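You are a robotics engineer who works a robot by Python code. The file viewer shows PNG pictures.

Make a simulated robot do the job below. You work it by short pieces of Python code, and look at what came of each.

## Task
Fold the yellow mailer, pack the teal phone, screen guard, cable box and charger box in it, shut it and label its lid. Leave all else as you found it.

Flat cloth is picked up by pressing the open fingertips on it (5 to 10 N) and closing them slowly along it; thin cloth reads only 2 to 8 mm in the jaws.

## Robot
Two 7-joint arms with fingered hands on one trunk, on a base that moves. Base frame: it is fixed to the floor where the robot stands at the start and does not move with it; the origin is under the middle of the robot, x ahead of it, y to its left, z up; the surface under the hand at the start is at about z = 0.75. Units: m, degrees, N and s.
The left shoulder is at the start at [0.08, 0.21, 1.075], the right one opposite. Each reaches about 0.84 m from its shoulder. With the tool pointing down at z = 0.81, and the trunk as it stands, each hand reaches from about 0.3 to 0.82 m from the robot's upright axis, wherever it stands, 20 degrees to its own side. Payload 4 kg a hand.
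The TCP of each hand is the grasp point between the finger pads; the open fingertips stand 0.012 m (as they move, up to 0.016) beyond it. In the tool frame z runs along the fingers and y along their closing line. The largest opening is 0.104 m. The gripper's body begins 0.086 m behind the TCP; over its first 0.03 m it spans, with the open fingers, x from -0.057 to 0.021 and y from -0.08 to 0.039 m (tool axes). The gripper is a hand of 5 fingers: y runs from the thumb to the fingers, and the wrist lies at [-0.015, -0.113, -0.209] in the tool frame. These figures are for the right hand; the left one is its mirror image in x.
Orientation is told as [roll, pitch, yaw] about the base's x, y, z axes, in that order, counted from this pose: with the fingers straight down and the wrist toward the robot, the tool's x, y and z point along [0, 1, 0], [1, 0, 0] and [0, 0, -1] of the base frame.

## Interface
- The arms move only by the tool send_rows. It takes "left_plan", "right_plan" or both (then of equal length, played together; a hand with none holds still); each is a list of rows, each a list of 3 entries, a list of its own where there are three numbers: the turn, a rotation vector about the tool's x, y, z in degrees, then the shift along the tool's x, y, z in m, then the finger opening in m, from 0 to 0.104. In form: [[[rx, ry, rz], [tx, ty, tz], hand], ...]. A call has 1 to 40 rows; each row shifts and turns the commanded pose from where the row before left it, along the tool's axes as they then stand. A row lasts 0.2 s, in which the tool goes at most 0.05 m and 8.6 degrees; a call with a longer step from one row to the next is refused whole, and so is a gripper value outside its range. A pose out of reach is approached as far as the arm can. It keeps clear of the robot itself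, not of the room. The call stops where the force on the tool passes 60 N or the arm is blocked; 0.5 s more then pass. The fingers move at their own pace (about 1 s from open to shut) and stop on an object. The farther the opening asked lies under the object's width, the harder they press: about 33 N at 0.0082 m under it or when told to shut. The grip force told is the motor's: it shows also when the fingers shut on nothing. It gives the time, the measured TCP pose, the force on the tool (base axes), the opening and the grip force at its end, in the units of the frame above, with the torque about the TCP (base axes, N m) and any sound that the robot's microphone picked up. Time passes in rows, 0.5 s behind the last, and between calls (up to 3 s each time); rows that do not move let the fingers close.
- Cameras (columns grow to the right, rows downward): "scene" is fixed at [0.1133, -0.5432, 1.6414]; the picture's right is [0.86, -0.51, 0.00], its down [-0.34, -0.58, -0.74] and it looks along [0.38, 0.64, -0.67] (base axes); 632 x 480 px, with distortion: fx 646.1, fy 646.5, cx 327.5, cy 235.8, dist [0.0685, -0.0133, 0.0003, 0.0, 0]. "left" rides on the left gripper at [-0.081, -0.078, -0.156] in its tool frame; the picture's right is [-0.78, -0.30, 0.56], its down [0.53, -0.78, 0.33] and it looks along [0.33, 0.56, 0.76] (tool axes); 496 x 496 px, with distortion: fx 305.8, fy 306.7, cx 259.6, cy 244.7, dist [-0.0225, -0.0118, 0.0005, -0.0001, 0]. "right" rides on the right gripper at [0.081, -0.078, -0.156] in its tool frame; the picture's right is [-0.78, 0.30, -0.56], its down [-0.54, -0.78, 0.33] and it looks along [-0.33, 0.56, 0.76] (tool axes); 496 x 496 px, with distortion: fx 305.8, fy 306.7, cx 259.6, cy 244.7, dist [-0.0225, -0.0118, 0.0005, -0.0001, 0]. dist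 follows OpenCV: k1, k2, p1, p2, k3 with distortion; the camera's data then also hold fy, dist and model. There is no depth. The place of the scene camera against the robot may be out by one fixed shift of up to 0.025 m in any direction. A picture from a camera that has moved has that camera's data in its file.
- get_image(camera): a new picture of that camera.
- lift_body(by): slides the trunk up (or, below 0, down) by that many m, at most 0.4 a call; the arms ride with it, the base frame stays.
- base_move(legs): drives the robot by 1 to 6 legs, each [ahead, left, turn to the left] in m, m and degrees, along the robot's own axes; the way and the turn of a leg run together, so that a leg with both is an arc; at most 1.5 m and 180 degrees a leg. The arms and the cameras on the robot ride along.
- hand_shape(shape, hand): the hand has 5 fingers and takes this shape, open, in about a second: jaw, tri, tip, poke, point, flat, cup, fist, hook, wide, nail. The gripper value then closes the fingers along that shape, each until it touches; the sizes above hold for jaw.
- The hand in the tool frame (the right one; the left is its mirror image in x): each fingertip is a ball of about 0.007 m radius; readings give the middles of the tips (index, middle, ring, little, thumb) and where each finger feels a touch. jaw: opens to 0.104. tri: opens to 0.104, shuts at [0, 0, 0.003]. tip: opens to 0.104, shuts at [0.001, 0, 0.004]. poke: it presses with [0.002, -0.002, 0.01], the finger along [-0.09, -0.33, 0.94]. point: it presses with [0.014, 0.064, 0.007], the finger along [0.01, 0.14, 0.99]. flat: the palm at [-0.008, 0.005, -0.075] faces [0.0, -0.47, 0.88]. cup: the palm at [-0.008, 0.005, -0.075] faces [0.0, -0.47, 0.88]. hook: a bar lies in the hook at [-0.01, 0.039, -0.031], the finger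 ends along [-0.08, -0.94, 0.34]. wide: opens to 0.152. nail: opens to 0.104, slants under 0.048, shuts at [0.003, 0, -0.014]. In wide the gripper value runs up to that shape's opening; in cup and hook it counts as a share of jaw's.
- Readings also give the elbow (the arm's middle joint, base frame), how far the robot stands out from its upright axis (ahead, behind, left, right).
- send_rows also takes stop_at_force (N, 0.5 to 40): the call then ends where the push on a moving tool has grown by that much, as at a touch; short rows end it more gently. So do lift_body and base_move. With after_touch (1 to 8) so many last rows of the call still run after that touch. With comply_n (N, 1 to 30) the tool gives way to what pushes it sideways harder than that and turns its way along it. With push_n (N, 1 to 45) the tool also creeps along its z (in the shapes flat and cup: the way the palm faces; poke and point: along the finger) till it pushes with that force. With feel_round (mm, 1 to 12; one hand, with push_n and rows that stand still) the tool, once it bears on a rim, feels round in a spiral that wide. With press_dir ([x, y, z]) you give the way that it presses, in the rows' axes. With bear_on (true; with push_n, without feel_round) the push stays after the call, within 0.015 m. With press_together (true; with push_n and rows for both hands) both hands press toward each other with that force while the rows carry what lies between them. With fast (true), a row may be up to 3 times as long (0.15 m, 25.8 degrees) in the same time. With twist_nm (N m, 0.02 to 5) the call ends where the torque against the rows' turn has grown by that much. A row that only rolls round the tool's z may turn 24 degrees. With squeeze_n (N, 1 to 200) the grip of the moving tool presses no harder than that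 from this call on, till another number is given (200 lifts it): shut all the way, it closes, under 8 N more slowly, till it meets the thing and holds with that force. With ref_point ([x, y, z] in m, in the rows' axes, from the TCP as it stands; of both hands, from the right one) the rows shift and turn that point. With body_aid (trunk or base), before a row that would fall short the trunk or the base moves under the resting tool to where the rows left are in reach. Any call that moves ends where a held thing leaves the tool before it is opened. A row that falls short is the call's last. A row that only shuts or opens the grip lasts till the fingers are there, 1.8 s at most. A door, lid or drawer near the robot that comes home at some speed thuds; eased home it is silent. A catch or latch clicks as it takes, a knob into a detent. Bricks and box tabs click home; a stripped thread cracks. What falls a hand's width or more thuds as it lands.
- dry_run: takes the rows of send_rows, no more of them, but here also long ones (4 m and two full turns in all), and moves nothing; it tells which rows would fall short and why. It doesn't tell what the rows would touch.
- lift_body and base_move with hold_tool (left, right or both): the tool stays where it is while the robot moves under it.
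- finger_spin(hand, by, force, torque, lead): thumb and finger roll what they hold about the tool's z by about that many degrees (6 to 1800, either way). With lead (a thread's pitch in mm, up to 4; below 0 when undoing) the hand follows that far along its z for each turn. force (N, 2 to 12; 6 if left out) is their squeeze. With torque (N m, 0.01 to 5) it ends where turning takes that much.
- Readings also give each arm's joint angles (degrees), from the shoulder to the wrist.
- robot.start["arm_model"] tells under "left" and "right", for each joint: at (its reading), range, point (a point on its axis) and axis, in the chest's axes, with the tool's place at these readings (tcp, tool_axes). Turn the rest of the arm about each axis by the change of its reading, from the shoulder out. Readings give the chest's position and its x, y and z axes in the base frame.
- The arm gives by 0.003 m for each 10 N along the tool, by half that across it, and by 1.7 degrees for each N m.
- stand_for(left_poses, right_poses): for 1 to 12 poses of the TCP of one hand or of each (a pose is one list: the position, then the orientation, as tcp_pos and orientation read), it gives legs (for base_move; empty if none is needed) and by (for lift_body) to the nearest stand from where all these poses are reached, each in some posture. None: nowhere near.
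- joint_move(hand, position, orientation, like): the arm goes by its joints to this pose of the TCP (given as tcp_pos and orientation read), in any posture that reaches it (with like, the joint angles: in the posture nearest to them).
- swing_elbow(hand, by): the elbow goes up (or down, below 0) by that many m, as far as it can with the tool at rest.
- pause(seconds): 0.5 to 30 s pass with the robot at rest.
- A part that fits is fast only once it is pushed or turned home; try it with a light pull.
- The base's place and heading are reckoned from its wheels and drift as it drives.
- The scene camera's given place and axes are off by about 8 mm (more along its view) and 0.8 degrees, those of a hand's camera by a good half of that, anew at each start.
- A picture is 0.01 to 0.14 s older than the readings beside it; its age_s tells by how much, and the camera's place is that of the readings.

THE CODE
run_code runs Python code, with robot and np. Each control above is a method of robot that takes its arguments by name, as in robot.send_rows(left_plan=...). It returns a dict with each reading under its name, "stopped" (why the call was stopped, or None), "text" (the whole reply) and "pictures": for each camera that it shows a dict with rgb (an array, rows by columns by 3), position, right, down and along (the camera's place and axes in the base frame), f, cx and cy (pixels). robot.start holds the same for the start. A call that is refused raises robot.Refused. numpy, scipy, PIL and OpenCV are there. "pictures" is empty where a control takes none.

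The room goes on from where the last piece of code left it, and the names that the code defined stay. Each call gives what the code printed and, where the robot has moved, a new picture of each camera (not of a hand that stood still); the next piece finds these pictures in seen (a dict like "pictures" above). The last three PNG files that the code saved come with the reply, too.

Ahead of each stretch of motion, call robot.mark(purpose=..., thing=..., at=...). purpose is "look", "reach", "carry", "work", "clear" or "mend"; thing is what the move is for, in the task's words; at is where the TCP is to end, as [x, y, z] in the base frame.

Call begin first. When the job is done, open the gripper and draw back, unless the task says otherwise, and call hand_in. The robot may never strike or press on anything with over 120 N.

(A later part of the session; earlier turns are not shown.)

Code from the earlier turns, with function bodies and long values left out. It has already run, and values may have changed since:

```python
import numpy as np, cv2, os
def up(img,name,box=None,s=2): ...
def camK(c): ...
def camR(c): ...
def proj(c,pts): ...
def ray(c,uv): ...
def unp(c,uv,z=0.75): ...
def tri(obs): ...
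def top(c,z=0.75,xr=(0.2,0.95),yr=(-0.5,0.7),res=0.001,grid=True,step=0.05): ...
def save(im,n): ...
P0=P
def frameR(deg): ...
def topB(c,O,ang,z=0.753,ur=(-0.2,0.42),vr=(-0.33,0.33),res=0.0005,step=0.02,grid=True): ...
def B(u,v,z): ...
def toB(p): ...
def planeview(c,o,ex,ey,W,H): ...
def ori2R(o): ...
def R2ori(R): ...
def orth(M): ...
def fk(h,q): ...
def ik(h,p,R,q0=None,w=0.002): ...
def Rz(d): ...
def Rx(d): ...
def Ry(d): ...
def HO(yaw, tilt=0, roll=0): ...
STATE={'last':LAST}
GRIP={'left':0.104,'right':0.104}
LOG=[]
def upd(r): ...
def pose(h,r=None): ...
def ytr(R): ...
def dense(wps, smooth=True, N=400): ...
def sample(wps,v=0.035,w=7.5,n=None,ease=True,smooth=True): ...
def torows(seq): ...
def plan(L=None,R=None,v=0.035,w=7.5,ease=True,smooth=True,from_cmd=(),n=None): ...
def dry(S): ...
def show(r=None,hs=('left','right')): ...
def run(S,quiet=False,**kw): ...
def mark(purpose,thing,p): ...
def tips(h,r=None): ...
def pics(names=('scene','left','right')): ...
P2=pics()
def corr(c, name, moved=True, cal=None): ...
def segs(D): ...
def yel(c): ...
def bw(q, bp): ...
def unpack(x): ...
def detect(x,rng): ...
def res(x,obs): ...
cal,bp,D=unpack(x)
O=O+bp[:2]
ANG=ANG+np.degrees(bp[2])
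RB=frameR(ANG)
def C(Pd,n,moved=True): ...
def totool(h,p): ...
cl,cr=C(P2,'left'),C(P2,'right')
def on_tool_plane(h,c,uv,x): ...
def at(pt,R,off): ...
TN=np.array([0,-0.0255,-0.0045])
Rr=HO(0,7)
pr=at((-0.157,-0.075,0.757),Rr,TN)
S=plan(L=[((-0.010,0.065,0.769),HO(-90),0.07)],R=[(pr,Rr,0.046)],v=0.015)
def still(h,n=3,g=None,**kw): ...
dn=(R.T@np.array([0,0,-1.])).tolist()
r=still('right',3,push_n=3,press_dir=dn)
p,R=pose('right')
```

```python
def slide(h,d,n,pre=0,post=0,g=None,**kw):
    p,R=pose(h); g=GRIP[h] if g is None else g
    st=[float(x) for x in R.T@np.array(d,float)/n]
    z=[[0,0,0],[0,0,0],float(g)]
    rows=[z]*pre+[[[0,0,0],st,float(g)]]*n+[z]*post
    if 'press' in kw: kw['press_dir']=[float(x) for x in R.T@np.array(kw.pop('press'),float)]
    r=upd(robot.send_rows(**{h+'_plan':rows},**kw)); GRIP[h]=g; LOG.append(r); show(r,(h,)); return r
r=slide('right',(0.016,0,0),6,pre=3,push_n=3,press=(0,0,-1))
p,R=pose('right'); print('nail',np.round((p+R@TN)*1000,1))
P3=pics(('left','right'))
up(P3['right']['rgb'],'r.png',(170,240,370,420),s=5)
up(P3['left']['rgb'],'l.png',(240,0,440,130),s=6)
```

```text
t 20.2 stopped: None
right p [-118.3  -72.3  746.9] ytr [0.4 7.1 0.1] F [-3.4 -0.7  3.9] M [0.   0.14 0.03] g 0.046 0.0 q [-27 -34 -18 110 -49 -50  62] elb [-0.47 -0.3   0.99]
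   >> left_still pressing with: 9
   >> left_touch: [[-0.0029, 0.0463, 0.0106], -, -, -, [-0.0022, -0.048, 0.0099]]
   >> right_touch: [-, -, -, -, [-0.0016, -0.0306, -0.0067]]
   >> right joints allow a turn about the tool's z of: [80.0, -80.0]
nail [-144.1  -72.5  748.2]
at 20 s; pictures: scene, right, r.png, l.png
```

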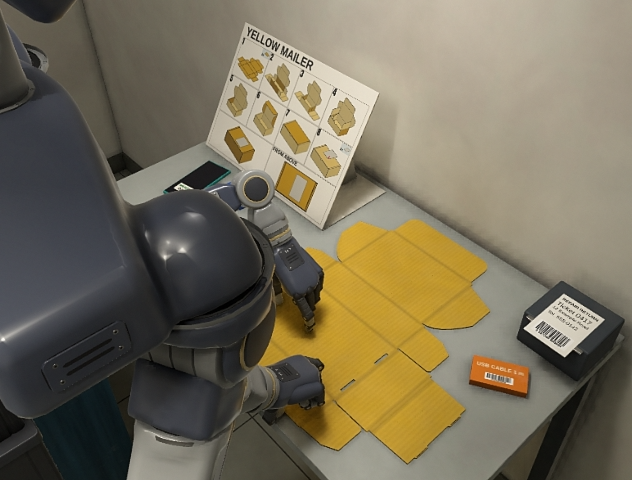

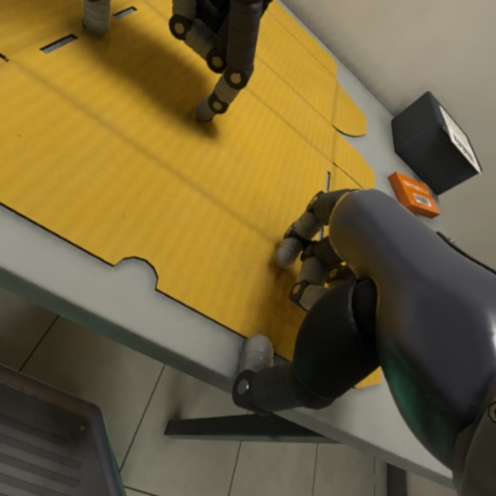

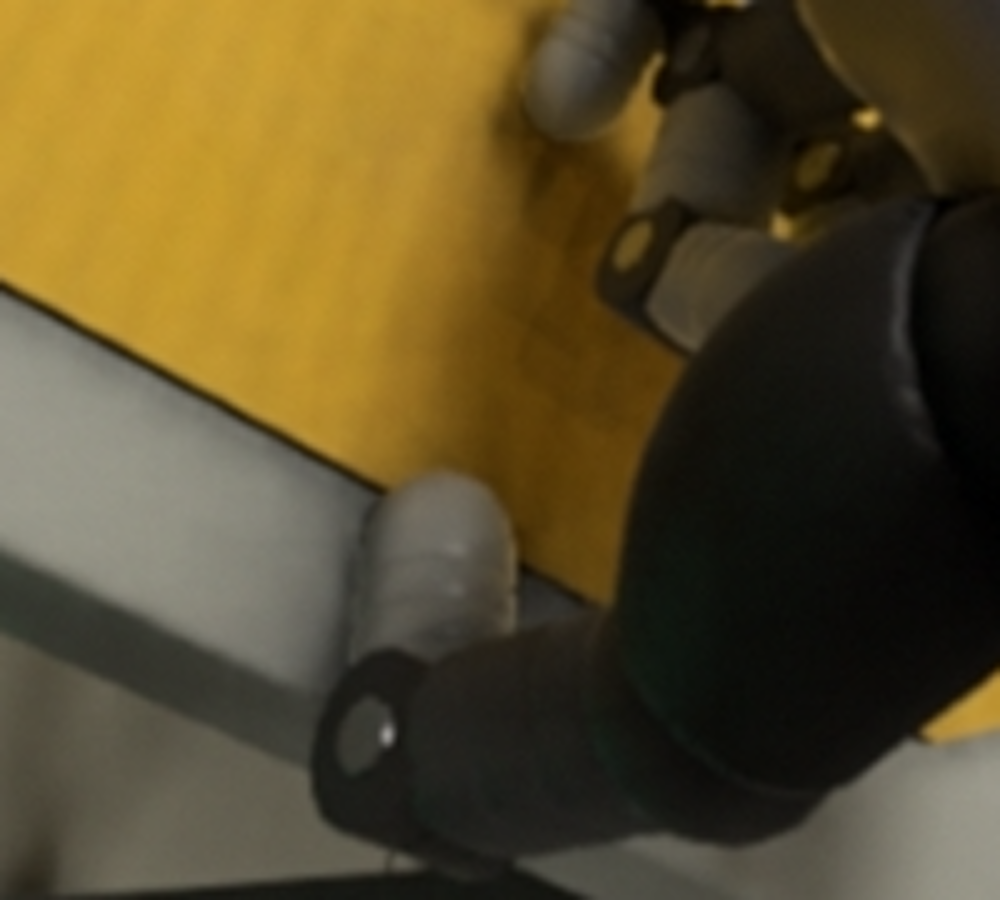

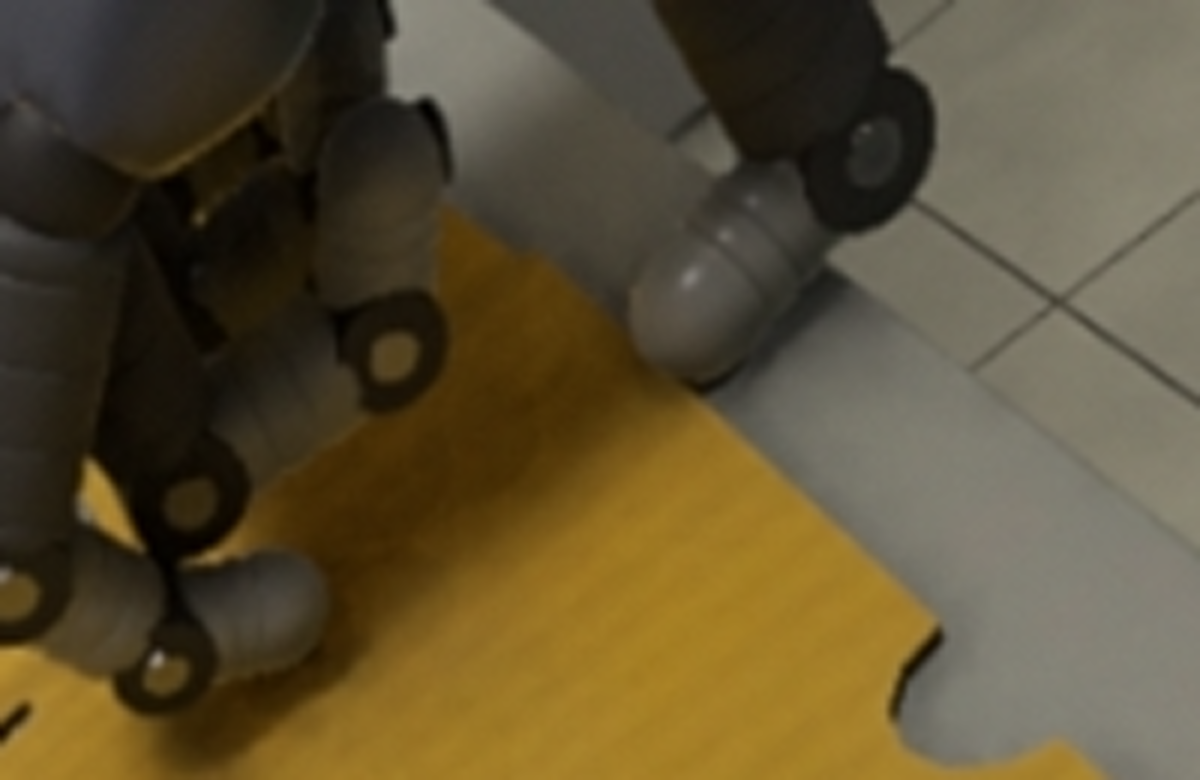

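```python
a=seen['left'] if 'left' in seen else None
print(list(seen.keys()))
print(LOG[-1]['pictures'].keys(), LOG[-2]['pictures'].keys(), LOG[-3]['pictures'].keys())
A=LOG[-3]['pictures']['left']['rgb'] if 'left' in LOG[-3]['pictures'] else a['rgb']
Bq=P3['left']['rgb']
d=np.stack([A[...,0],Bq[...,0],Bq[...,0]],-1)
up(d,'d.png',(240,0,496,400),s=3)
save(np.vstack([topB(C(P3,'left'),O,ANG,z=0.752,ur=(-0.18,-0.05),vr=(-0.2,0.2),res=0.0003,step=0.01),topB(C(P3,'right'),O,ANG,z=0.752,ur=(-0.18,-0.05),vr=(-0.2,0.2),res=0.0003,step=0.01)]),'t.png')
print(STATE['last']['right_fingertips'])
```

```text
['scene', 'right', 'left']
dict_keys([]) dict_keys([]) dict_keys([])
[[0.0007, 0.0296, -0.0141], [-0.0088, -0.0041, -0.0469], [-0.0246, -0.0059, -0.0555], [-0.0368, -0.0078, -0.0625], [0.0013, -0.0308, -0.0154]]
at 20 s; pictures: d.png, t.png
```

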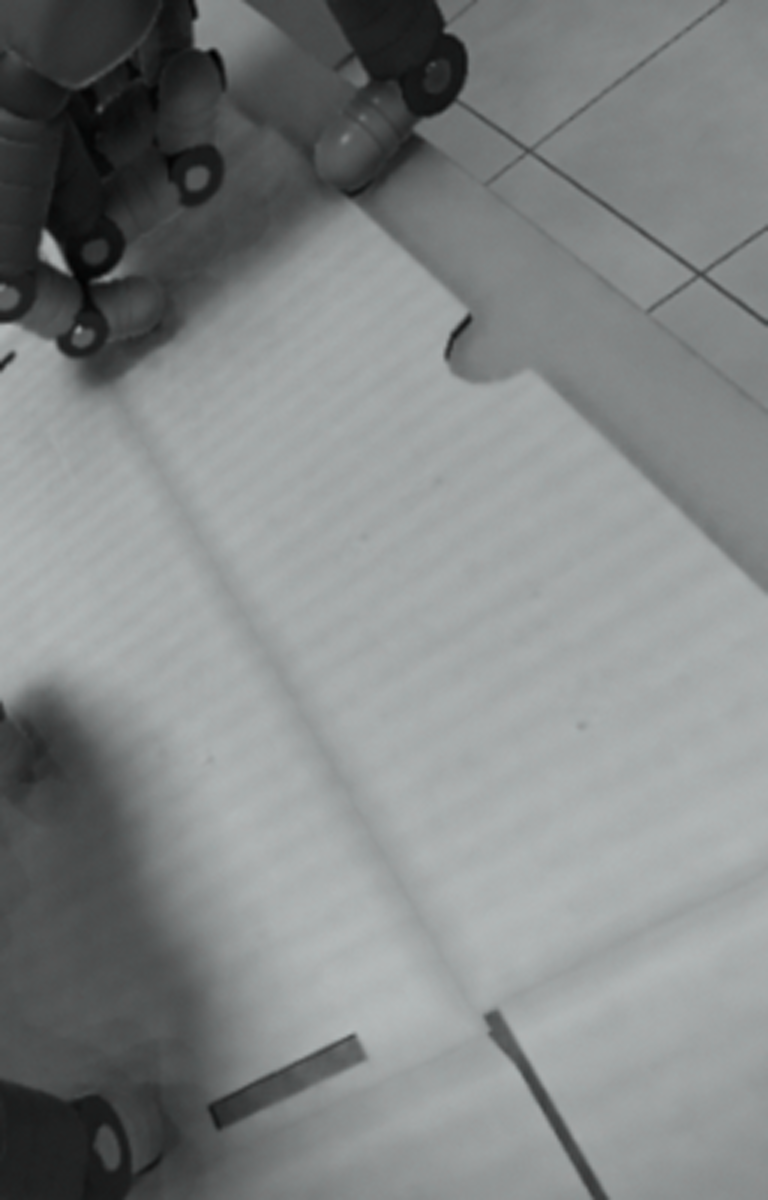

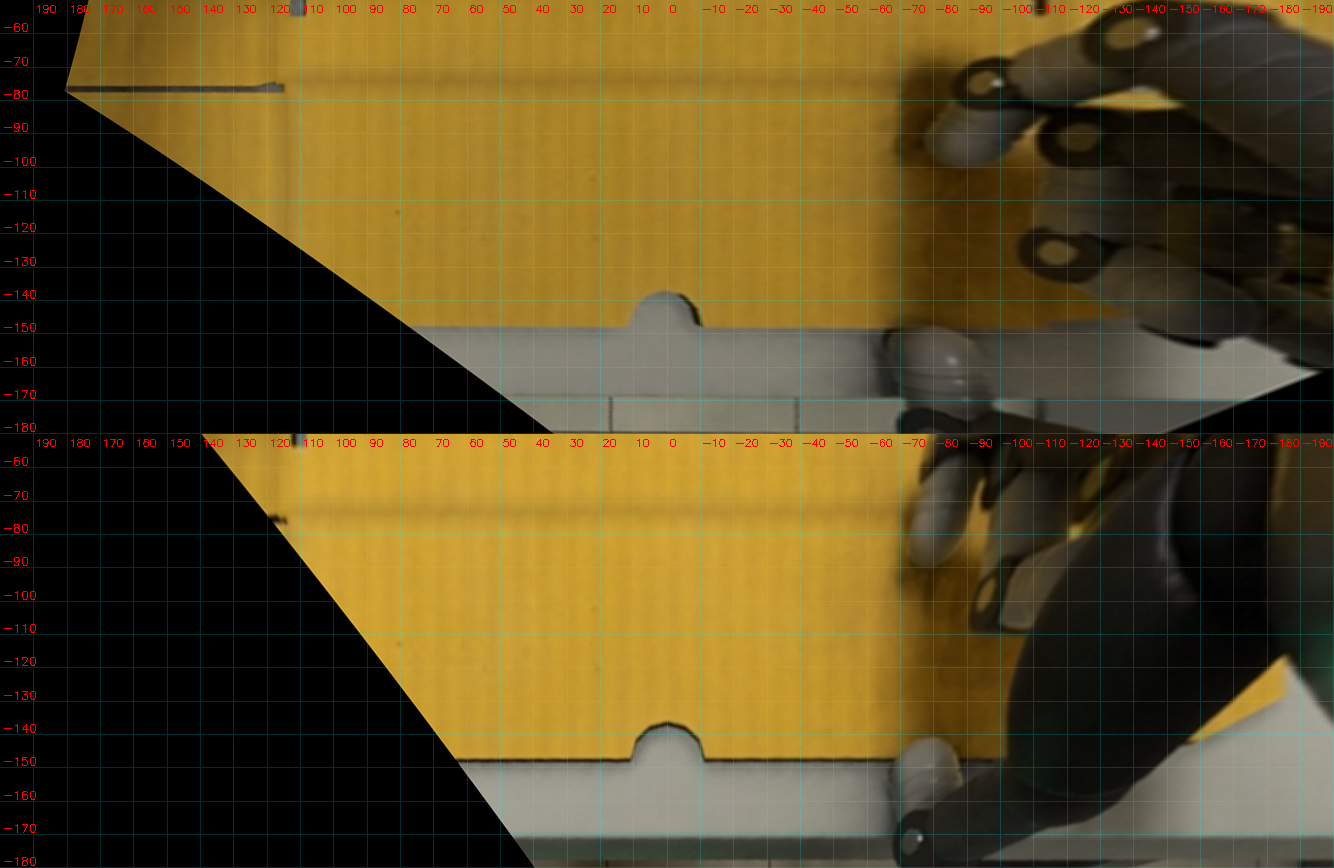

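```python
r=slide('right',(0.004,0,0),3,push_n=3,press=(0,0,-1))
P4=pics(('left','right'))
A=P3['left']['rgb'];Bq=P4['left']['rgb']
up(np.stack([A[...,0],Bq[...,0],Bq[...,0]],-1),'d.png',(300,0,496,200),s=5)
up(P4['left']['rgb'],'l.png',(300,0,440,100),s=8)
print(r['right_fingertips'])
```

```text
t 21.3 stopped: None
right p [-114.8  -73.6  746.8] ytr [0.4 7.  0.1] F [-5.2 -1.   4.5] M [ 0.04  0.14 -0.03] g 0.0473 0.1 q [-27 -34 -18 110 -48 -50  61] elb [-0.47 -0.29  0.99]
   >> left_still pressing with: 9
   >> left_touch: [[-0.0026, 0.0459, 0.0093], -, -, -, [-0.0021, -0.048, 0.01]]
   >> right_touch: [-, -, -, -, [-0.0022, -0.0303, -0.0077]]
   >> right joints allow a turn about the tool's z of: [80.0, -80.0]
[[0.0007, 0.0296, -0.0141], [-0.0088, -0.0041, -0.0469], [-0.0246, -0.0059, -0.0555], [-0.0368, -0.0078, -0.0625], [0.0007, -0.0323, -0.0148]]
at 21 s; pictures: scene, right, d.png, l.png
```

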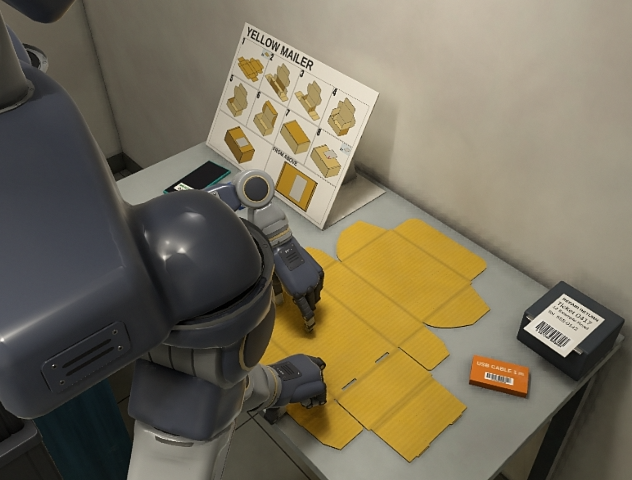

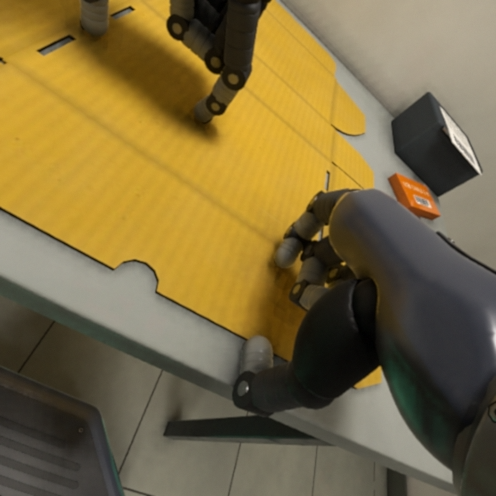

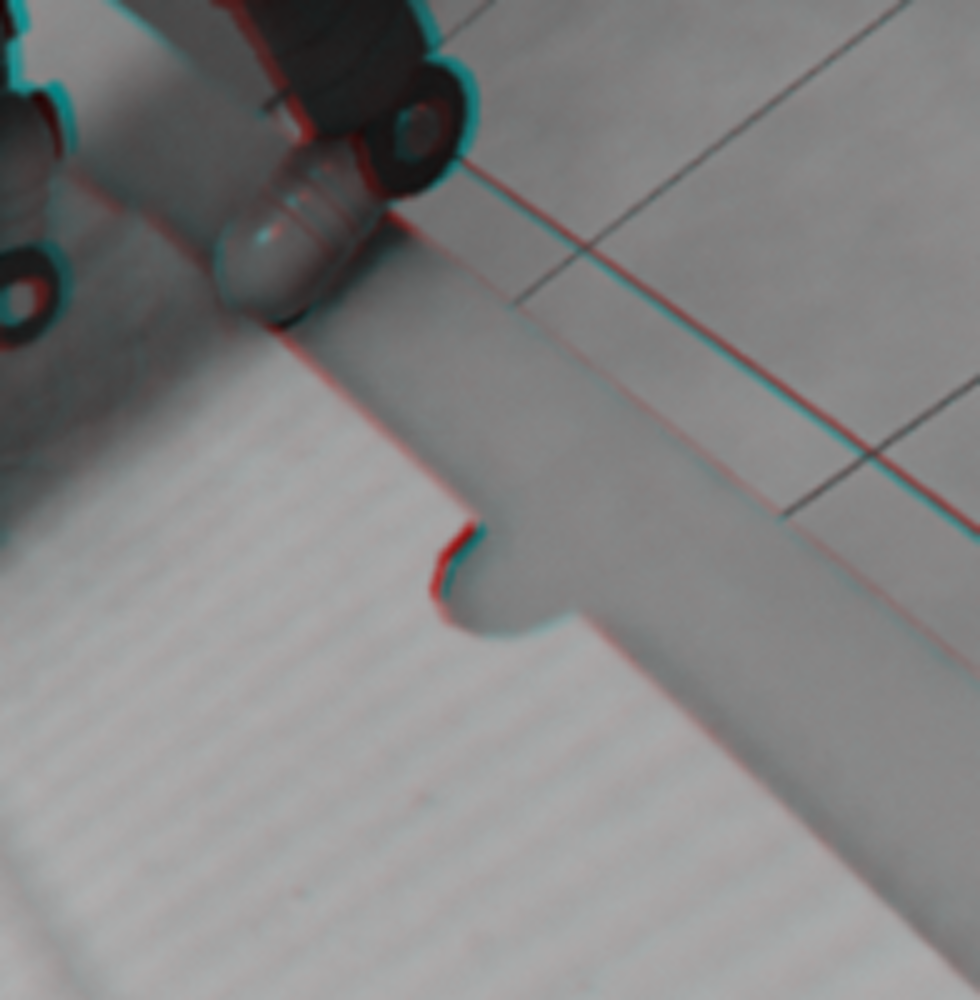

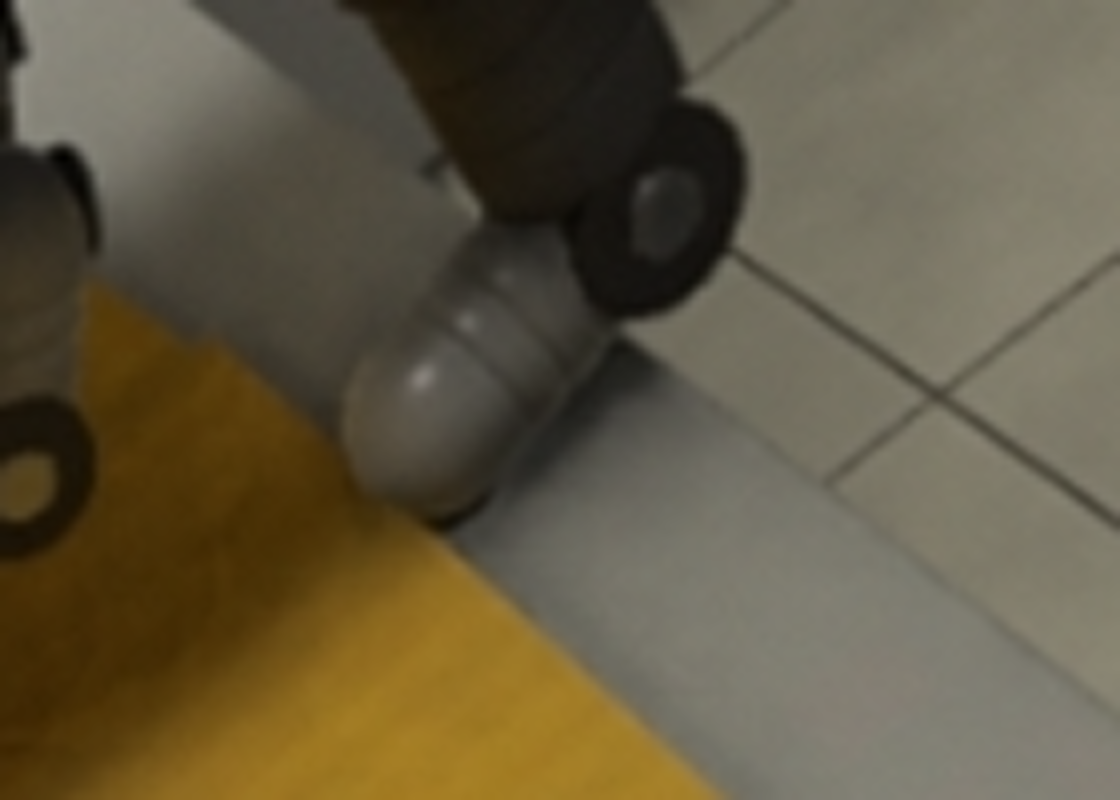

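```python
TN=np.array([0,-0.027,-0.0065])
p,R=pose('right'); n0=p+R@TN; print(n0)
H=np.array([-0.0745,n0[1],0.751]); rad=np.linalg.norm(n0-H); print(rad)
wp=[]
for th in (6,12,18,25):
    t=np.radians(th); rr=rad-0.0008*th/25
    wp.append((H+rr*np.array([-np.cos(t),0,np.sin(t)])-R@TN,R))
mark("work","yellow mailer: front wall",wp[-1][0])
r=run(plan(R=wp,v=0.007))
P5=pics(('left','right'))
up(P5['left']['rgb'],'l.png',(240,0,496,200),s=5)
```

```text
[-0.14243071 -0.07378462  0.74996107]
0.06793865479279806
t 22.9 stopped: None
right p [-105.5  -71.2  776.3] ytr [0.4 7.  0. ] F [-0.1  0.5  0.4] M [0.   0.01 0.01] g 0.0453 0.2 q [-27 -33 -18 116 -45 -54  56] elb [-0.47 -0.29  0.98]
   >> left_still pressing with: 9
   >> left_touch: [[-0.0025, 0.0458, 0.0095], -, -, -, [-0.002, -0.0455, 0.0104]]
   >> right joints allow a turn about the tool's z of: [70.0, -130.0]
at 23 s; pictures: scene, right, l.png
```

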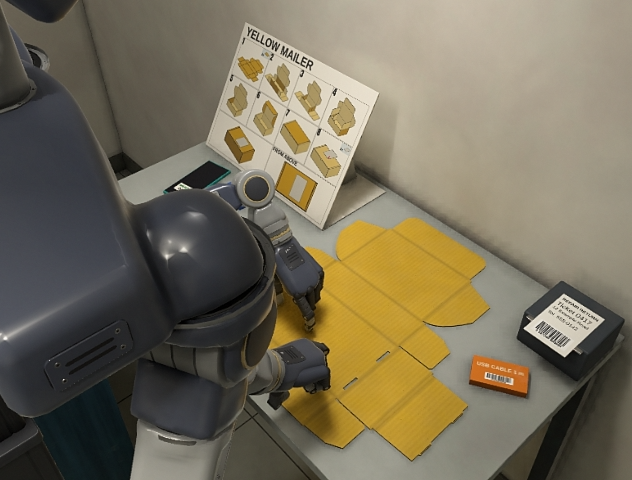

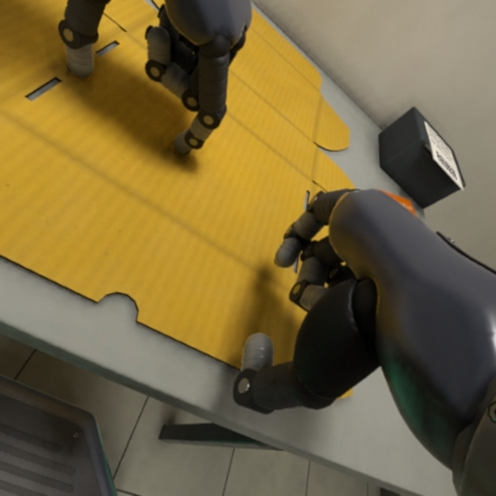

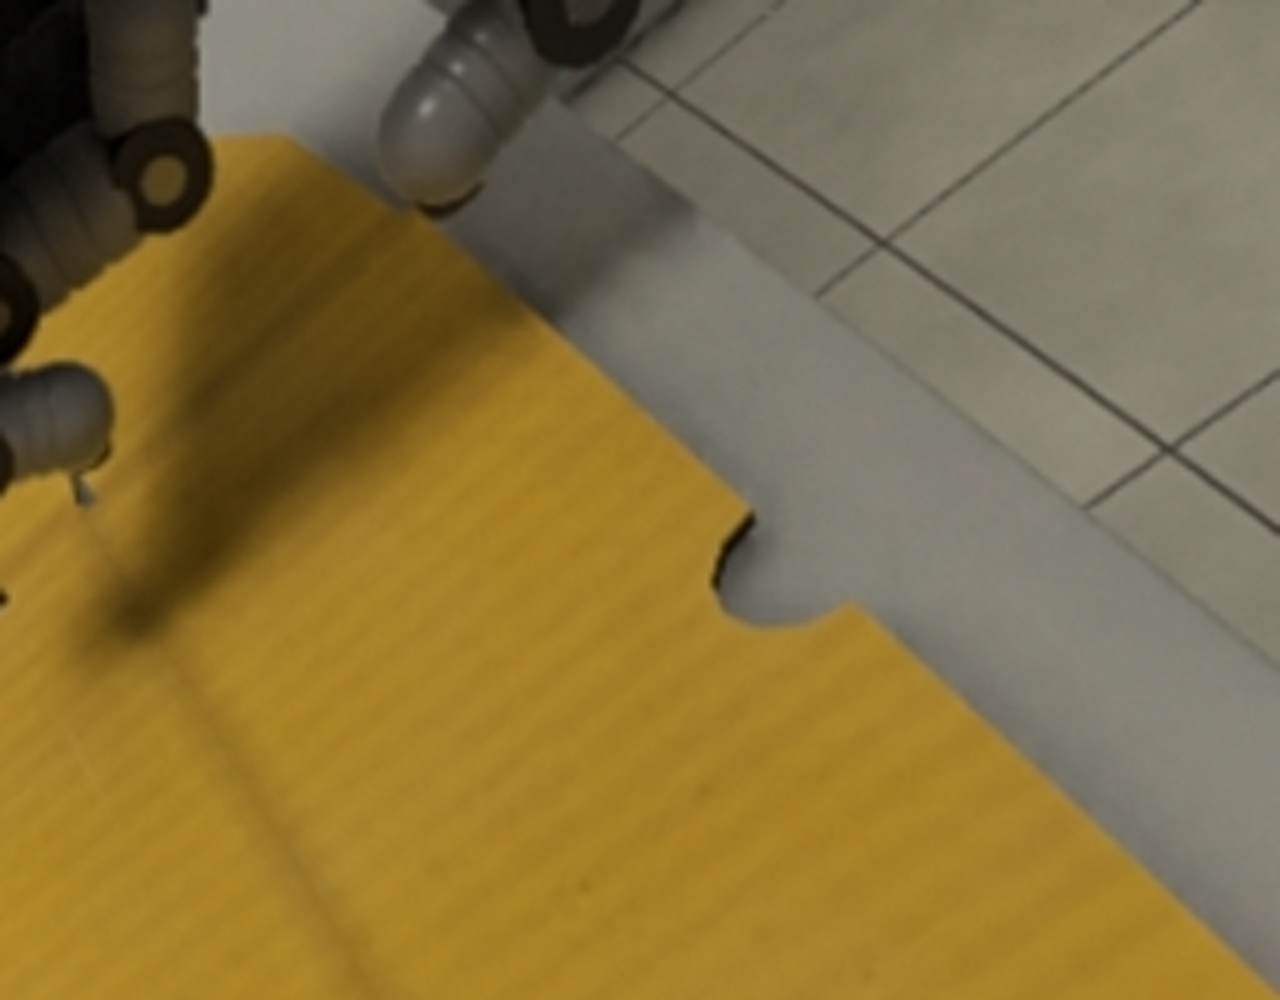

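```python
save(np.vstack([topB(C(P5,'left'),O,ANG,z=0.752,ur=(-0.18,0.0),vr=(-0.2,0.2),res=0.0003,step=0.01),topB(C(P5,'right'),O,ANG,z=0.752,ur=(-0.18,0.0),vr=(-0.2,0.2),res=0.0003,step=0.01)]),'t.png')
up(P5['right']['rgb'],'r.png',(60,240,360,440),s=4)
up(P5['left']['rgb'],'l.png',(300,0,380,60),s=14)
```

```text
at 23 s; pictures: t.png, r.png, l.png
```

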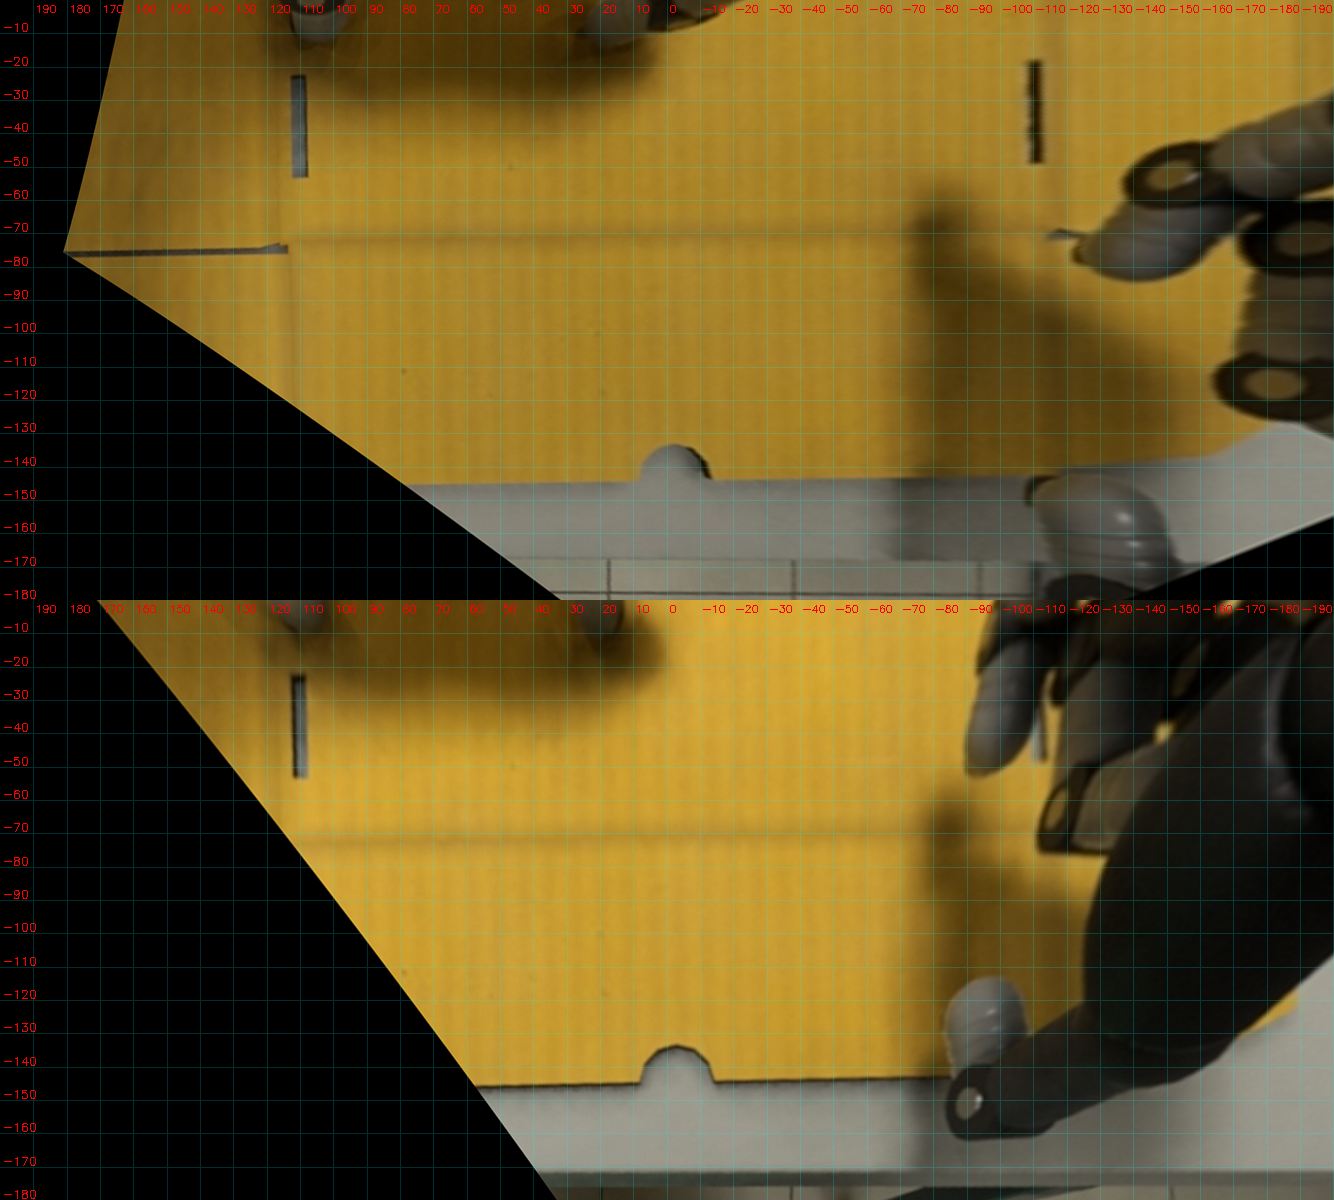

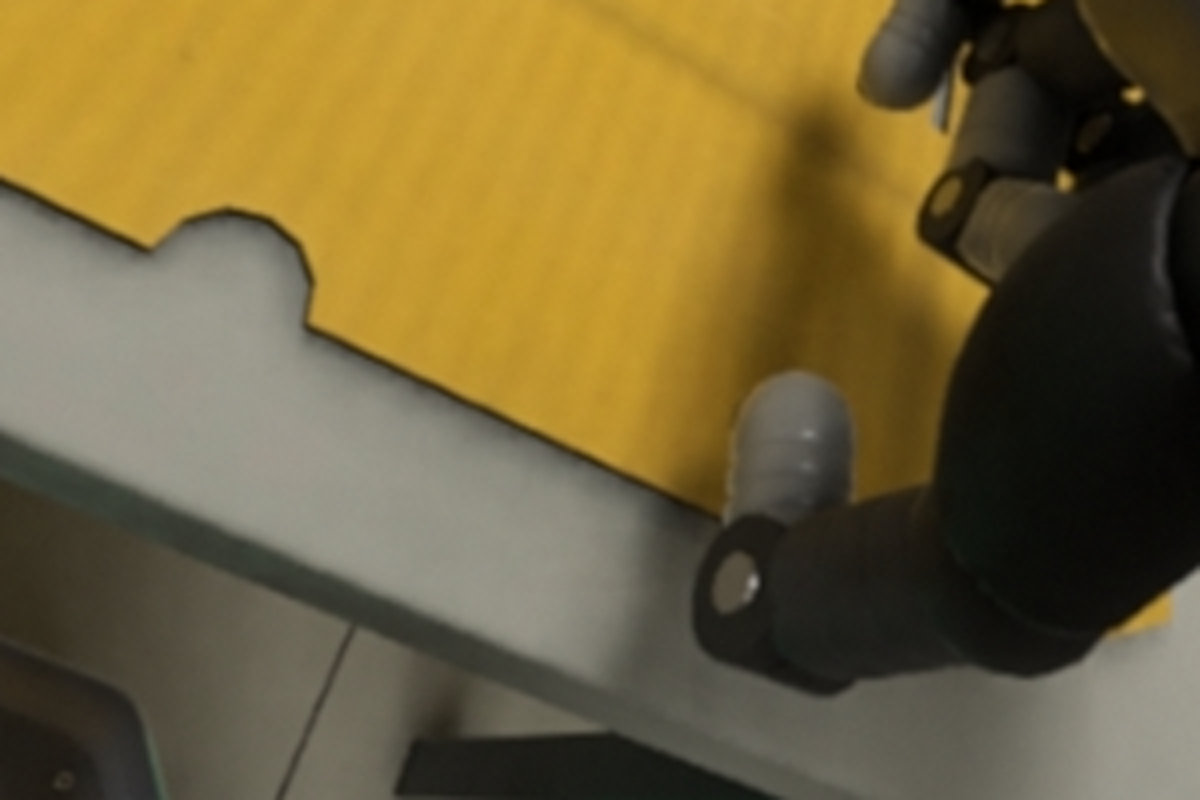

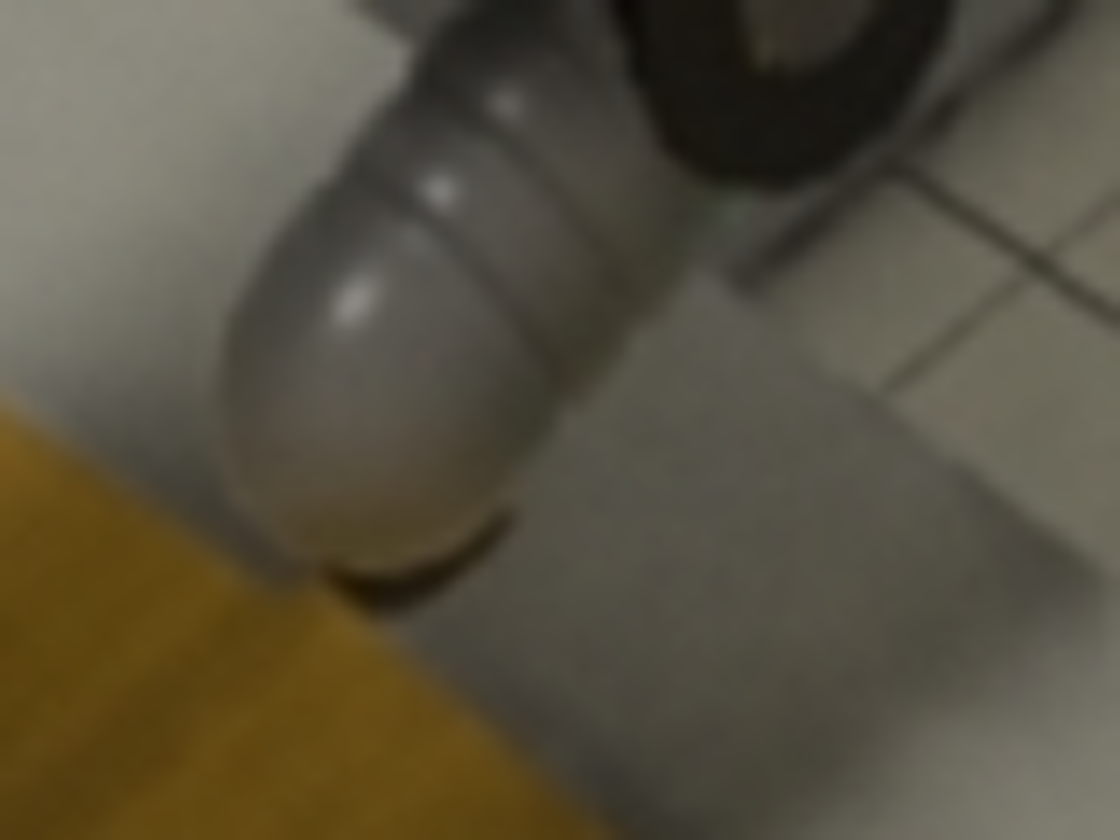

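```python
def crop(img,box,s,pts=(),col=(255,0,0),gam=1.0):
    im=img[box[1]:box[3],box[0]:box[2]].astype(float)
    im=(255*(im/255)**gam).astype(np.uint8)
    im=np.ascontiguousarray(cv2.resize(im,None,fx=s,fy=s,interpolation=cv2.INTER_CUBIC))
    for p in pts:
        cv2.circle(im,(int((p[0]+0.5-box[0])*s),int((p[1]+0.5-box[1])*s)),3,col,-1)
    return im
A=crop(P3['left']['rgb'],(330,30,390,80),12,gam=0.6);A2=crop(P4['left']['rgb'],(330,30,390,80),12,gam=0.6)
A3=crop(P3['right']['rgb'],(228,325,288,375),12,gam=0.7);A4=crop(P4['right']['rgb'],(228,325,288,375),12,gam=0.7)
save(np.vstack([np.hstack([A,A2]),np.hstack([A3,A4])]),'a.png')
A=crop(P0['right']['rgb'],(200,375,260,435),12,gam=0.7);A2=crop(P0['left']['rgb'],(260,375,320,435),12,gam=0.7)
A3=crop(P5['right']['rgb'],(165,115,225,175),12,gam=0.6);A4=crop(P5['left']['rgb'],(220,60,280,120),12,gam=0.6)
save(np.vstack([np.hstack([A,A2]),np.hstack([A3,A4])]),'b.png')
```

```text
at 23 s; pictures: a.png, b.png
```

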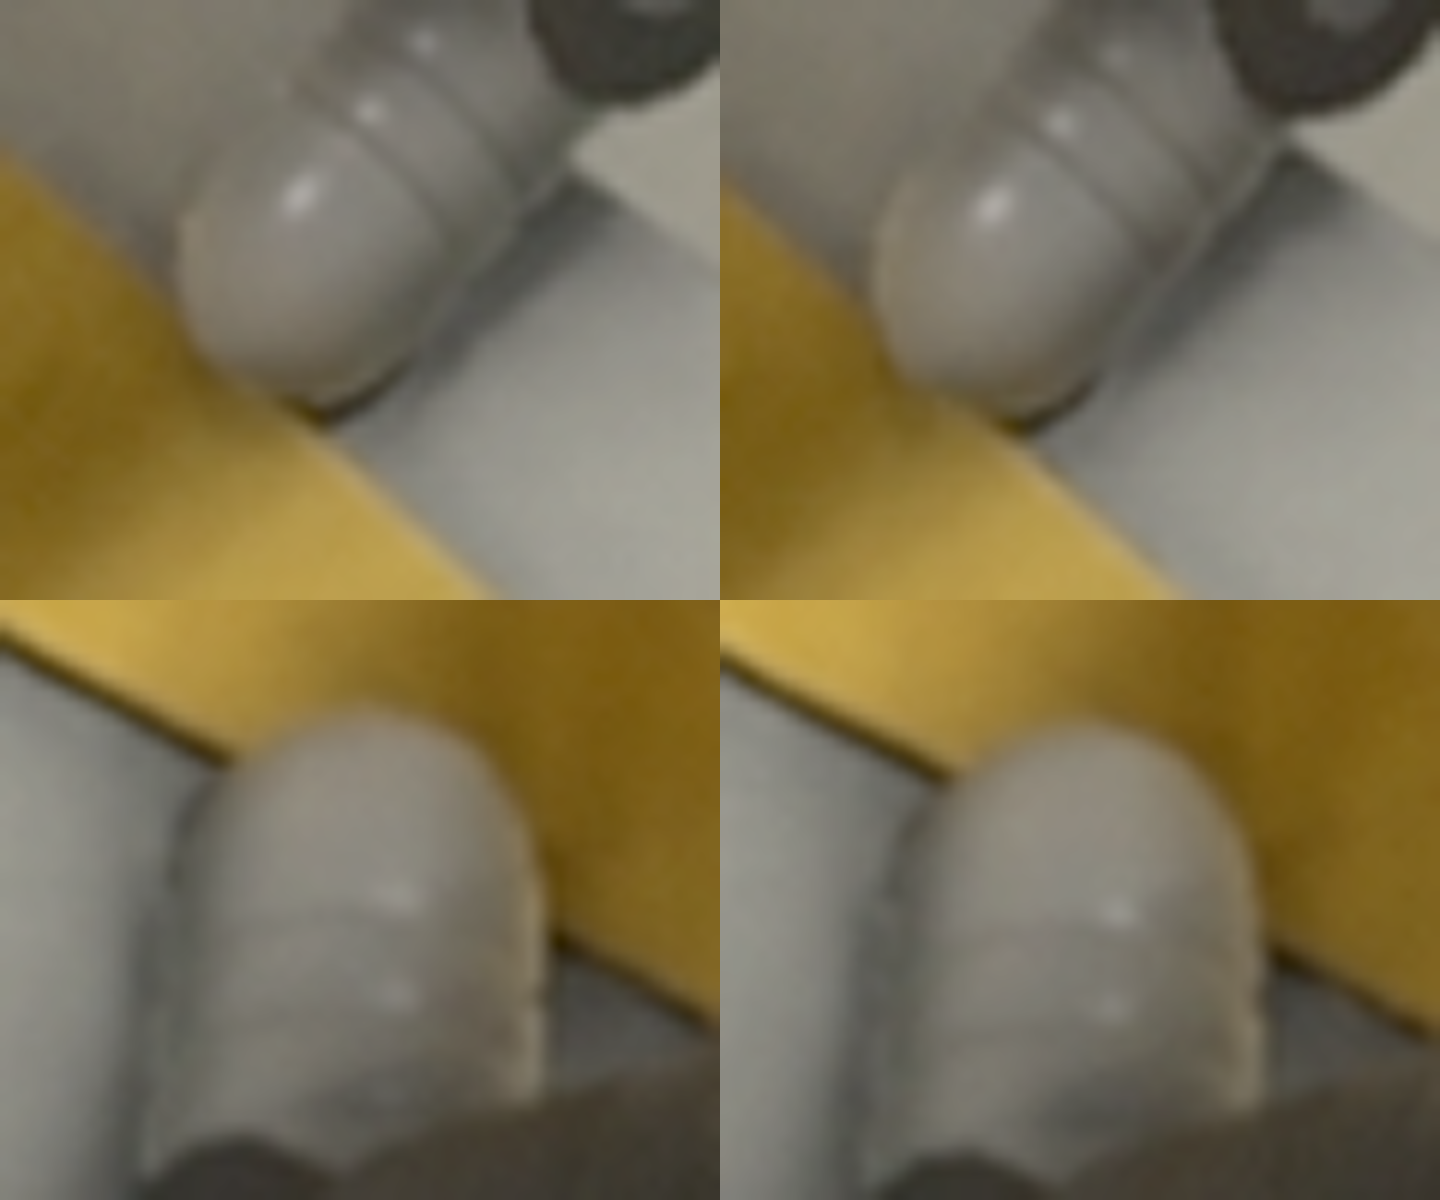

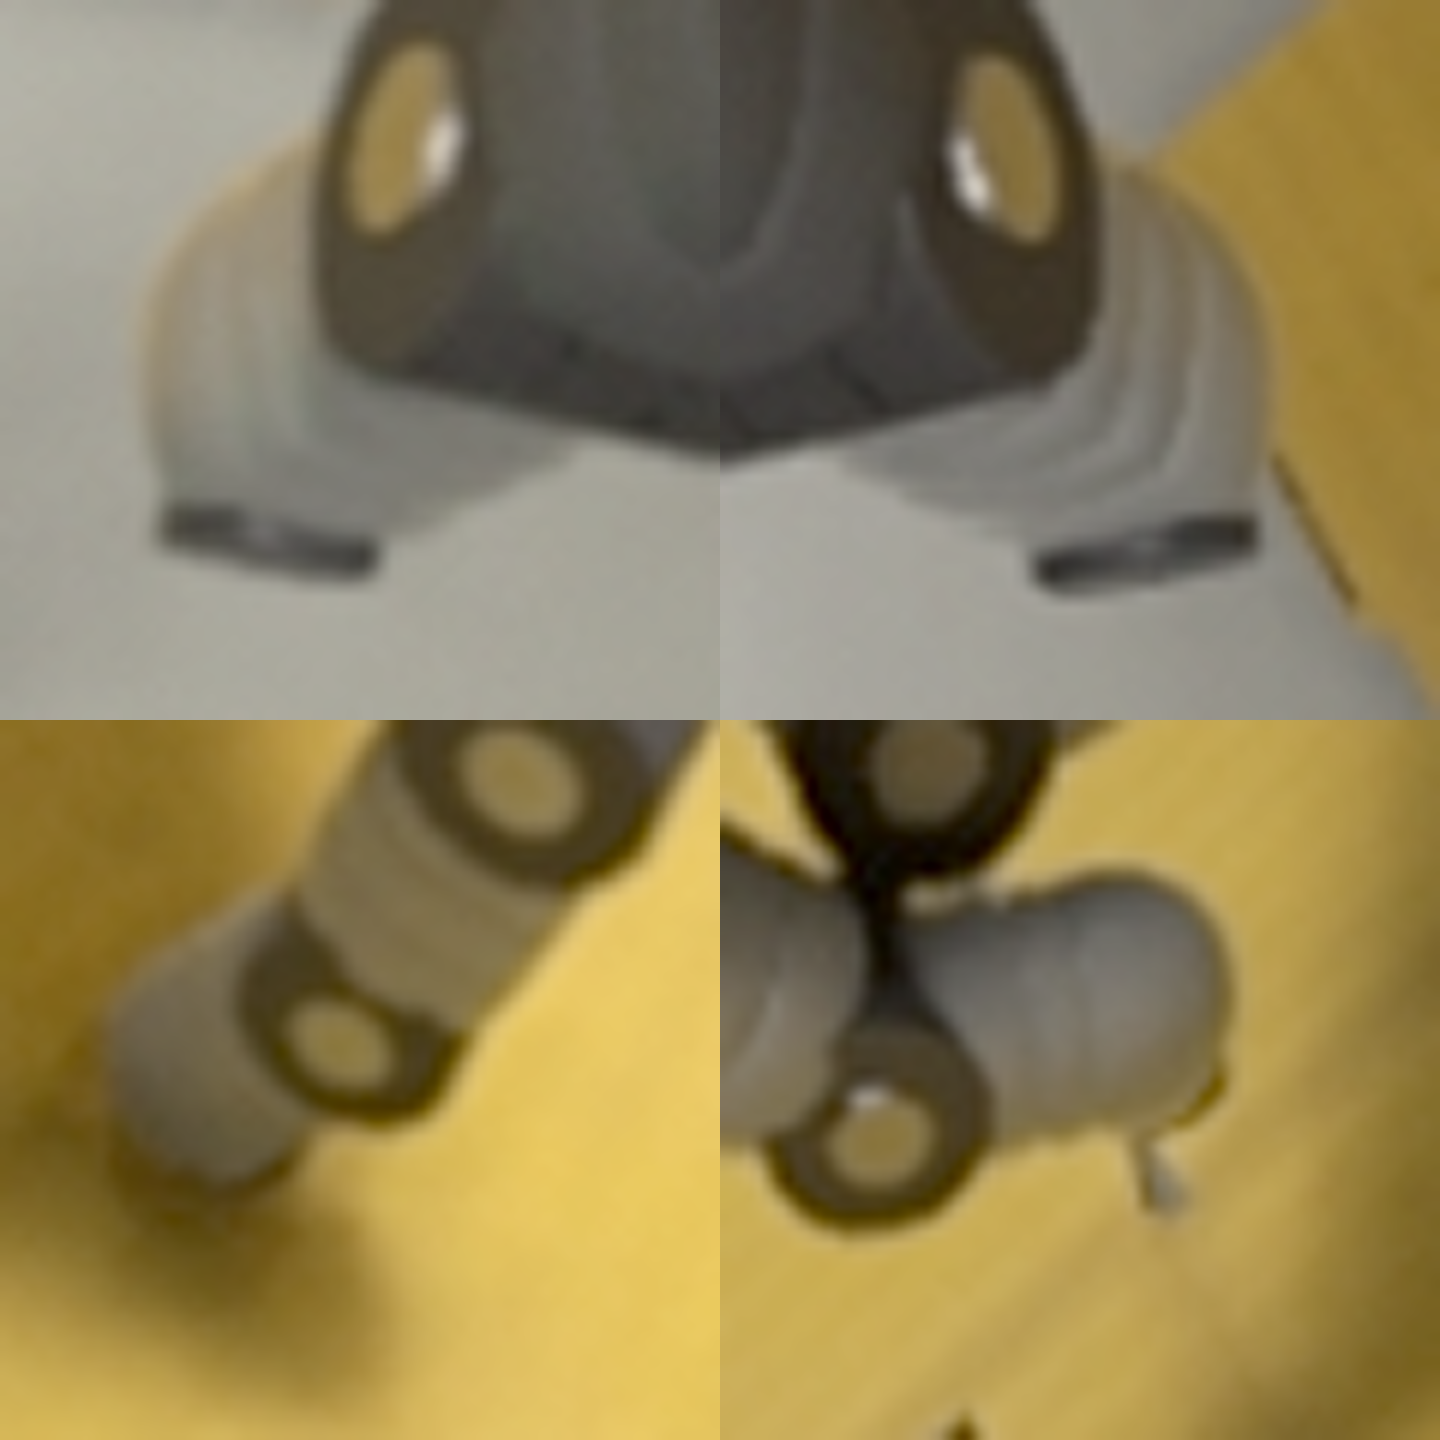

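```python
TB=np.array([0.001,-0.031,-0.015])
Rr=HO(40,6)
p1=at((-0.156,-0.08,0.772),Rr,TB); p2=at((-0.156,-0.08,0.760),Rr,TB)
mark("mend","yellow mailer: front wall",p2)
S=plan(R=[(p1,Rr),(p2,Rr)],v=0.015); r=run(S)
r=still('left',4,push_n=26,bear_on=True)
r=slide('right',(0.009,0,0),5,pre=4,push_n=2.5,press=(0,0,-1))
print(np.round(tips('right')[4]*1000,1))
P6=pics(('left','right'))
save(np.hstack([crop(P6['left']['rgb'],(320,20,400,100),9,gam=0.6),crop(P6['right']['rgb'],(218,315,298,395),9,gam=0.7)]),'a.png')
```

```text
t 25.0 stopped: None
right p [-128.8  -61.5  748.3] ytr [39.5  5.9 -0.1] F [ 0.5 -0.3  0.4] M [ 0.01 -0.01  0.  ] g 0.0453 0.0 q [-61 -40  12 114  -4 -33  18] elb [-0.41 -0.38  1.  ]
   >> left_still pressing with: 9
   >> left_touch: [[-0.0027, 0.0439, 0.0114], -, -, -, [-0.0033, -0.0433, 0.0104]]
   >> right joints allow a turn about the tool's z of: [100.0, -30.0]
t 26.3 stopped: None
left p [ -9.6  64.  763.4] ytr [-90.1  -0.2   0.5] F [-2.4  3.2 27.9] M [-0.17  0.09  0.01] g 0.0703 0.0 q [ 39  11 -53  88  44 -85 -75] elb [-0.28  0.26  0.93]
   >> left_mean force: [-1.93, 2.42, 22.91]
   >> left_still pressing with: 26
   >> left_touch: [[-0.0037, 0.0447, 0.0092], -, -, -, [-0.0019, -0.0424, 0.0104]]
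   >> right_mean force: [0.05, 0.23, -0.14]
   >> left joints allow a turn about the tool's z of: [150.0, -60.0]
t 28.6 stopped: None
right p [-122.9  -61.7  746.4] ytr [39.4  5.6 -0.1] F [-1.  -0.3  3.7] M [-0.05  0.04 -0.01] g 0.0466 0.0 q [-62 -39  14 113  -2 -33  16] elb [-0.41 -0.38  1.  ]
   >> left_still pressing with: 26
   >> left_touch: [[-0.0028, 0.0474, 0.0094], -, -, -, [-0.0021, -0.0454, 0.01]]
   >> right_touch: [-, -, -, -, [-0.0021, -0.0326, -0.0062]]
   >> right joints allow a turn about the tool's z of: [130.0, -30.0]
[-148.6  -81.6  757.5]
at 29 s; pictures: scene, right, a.png
```

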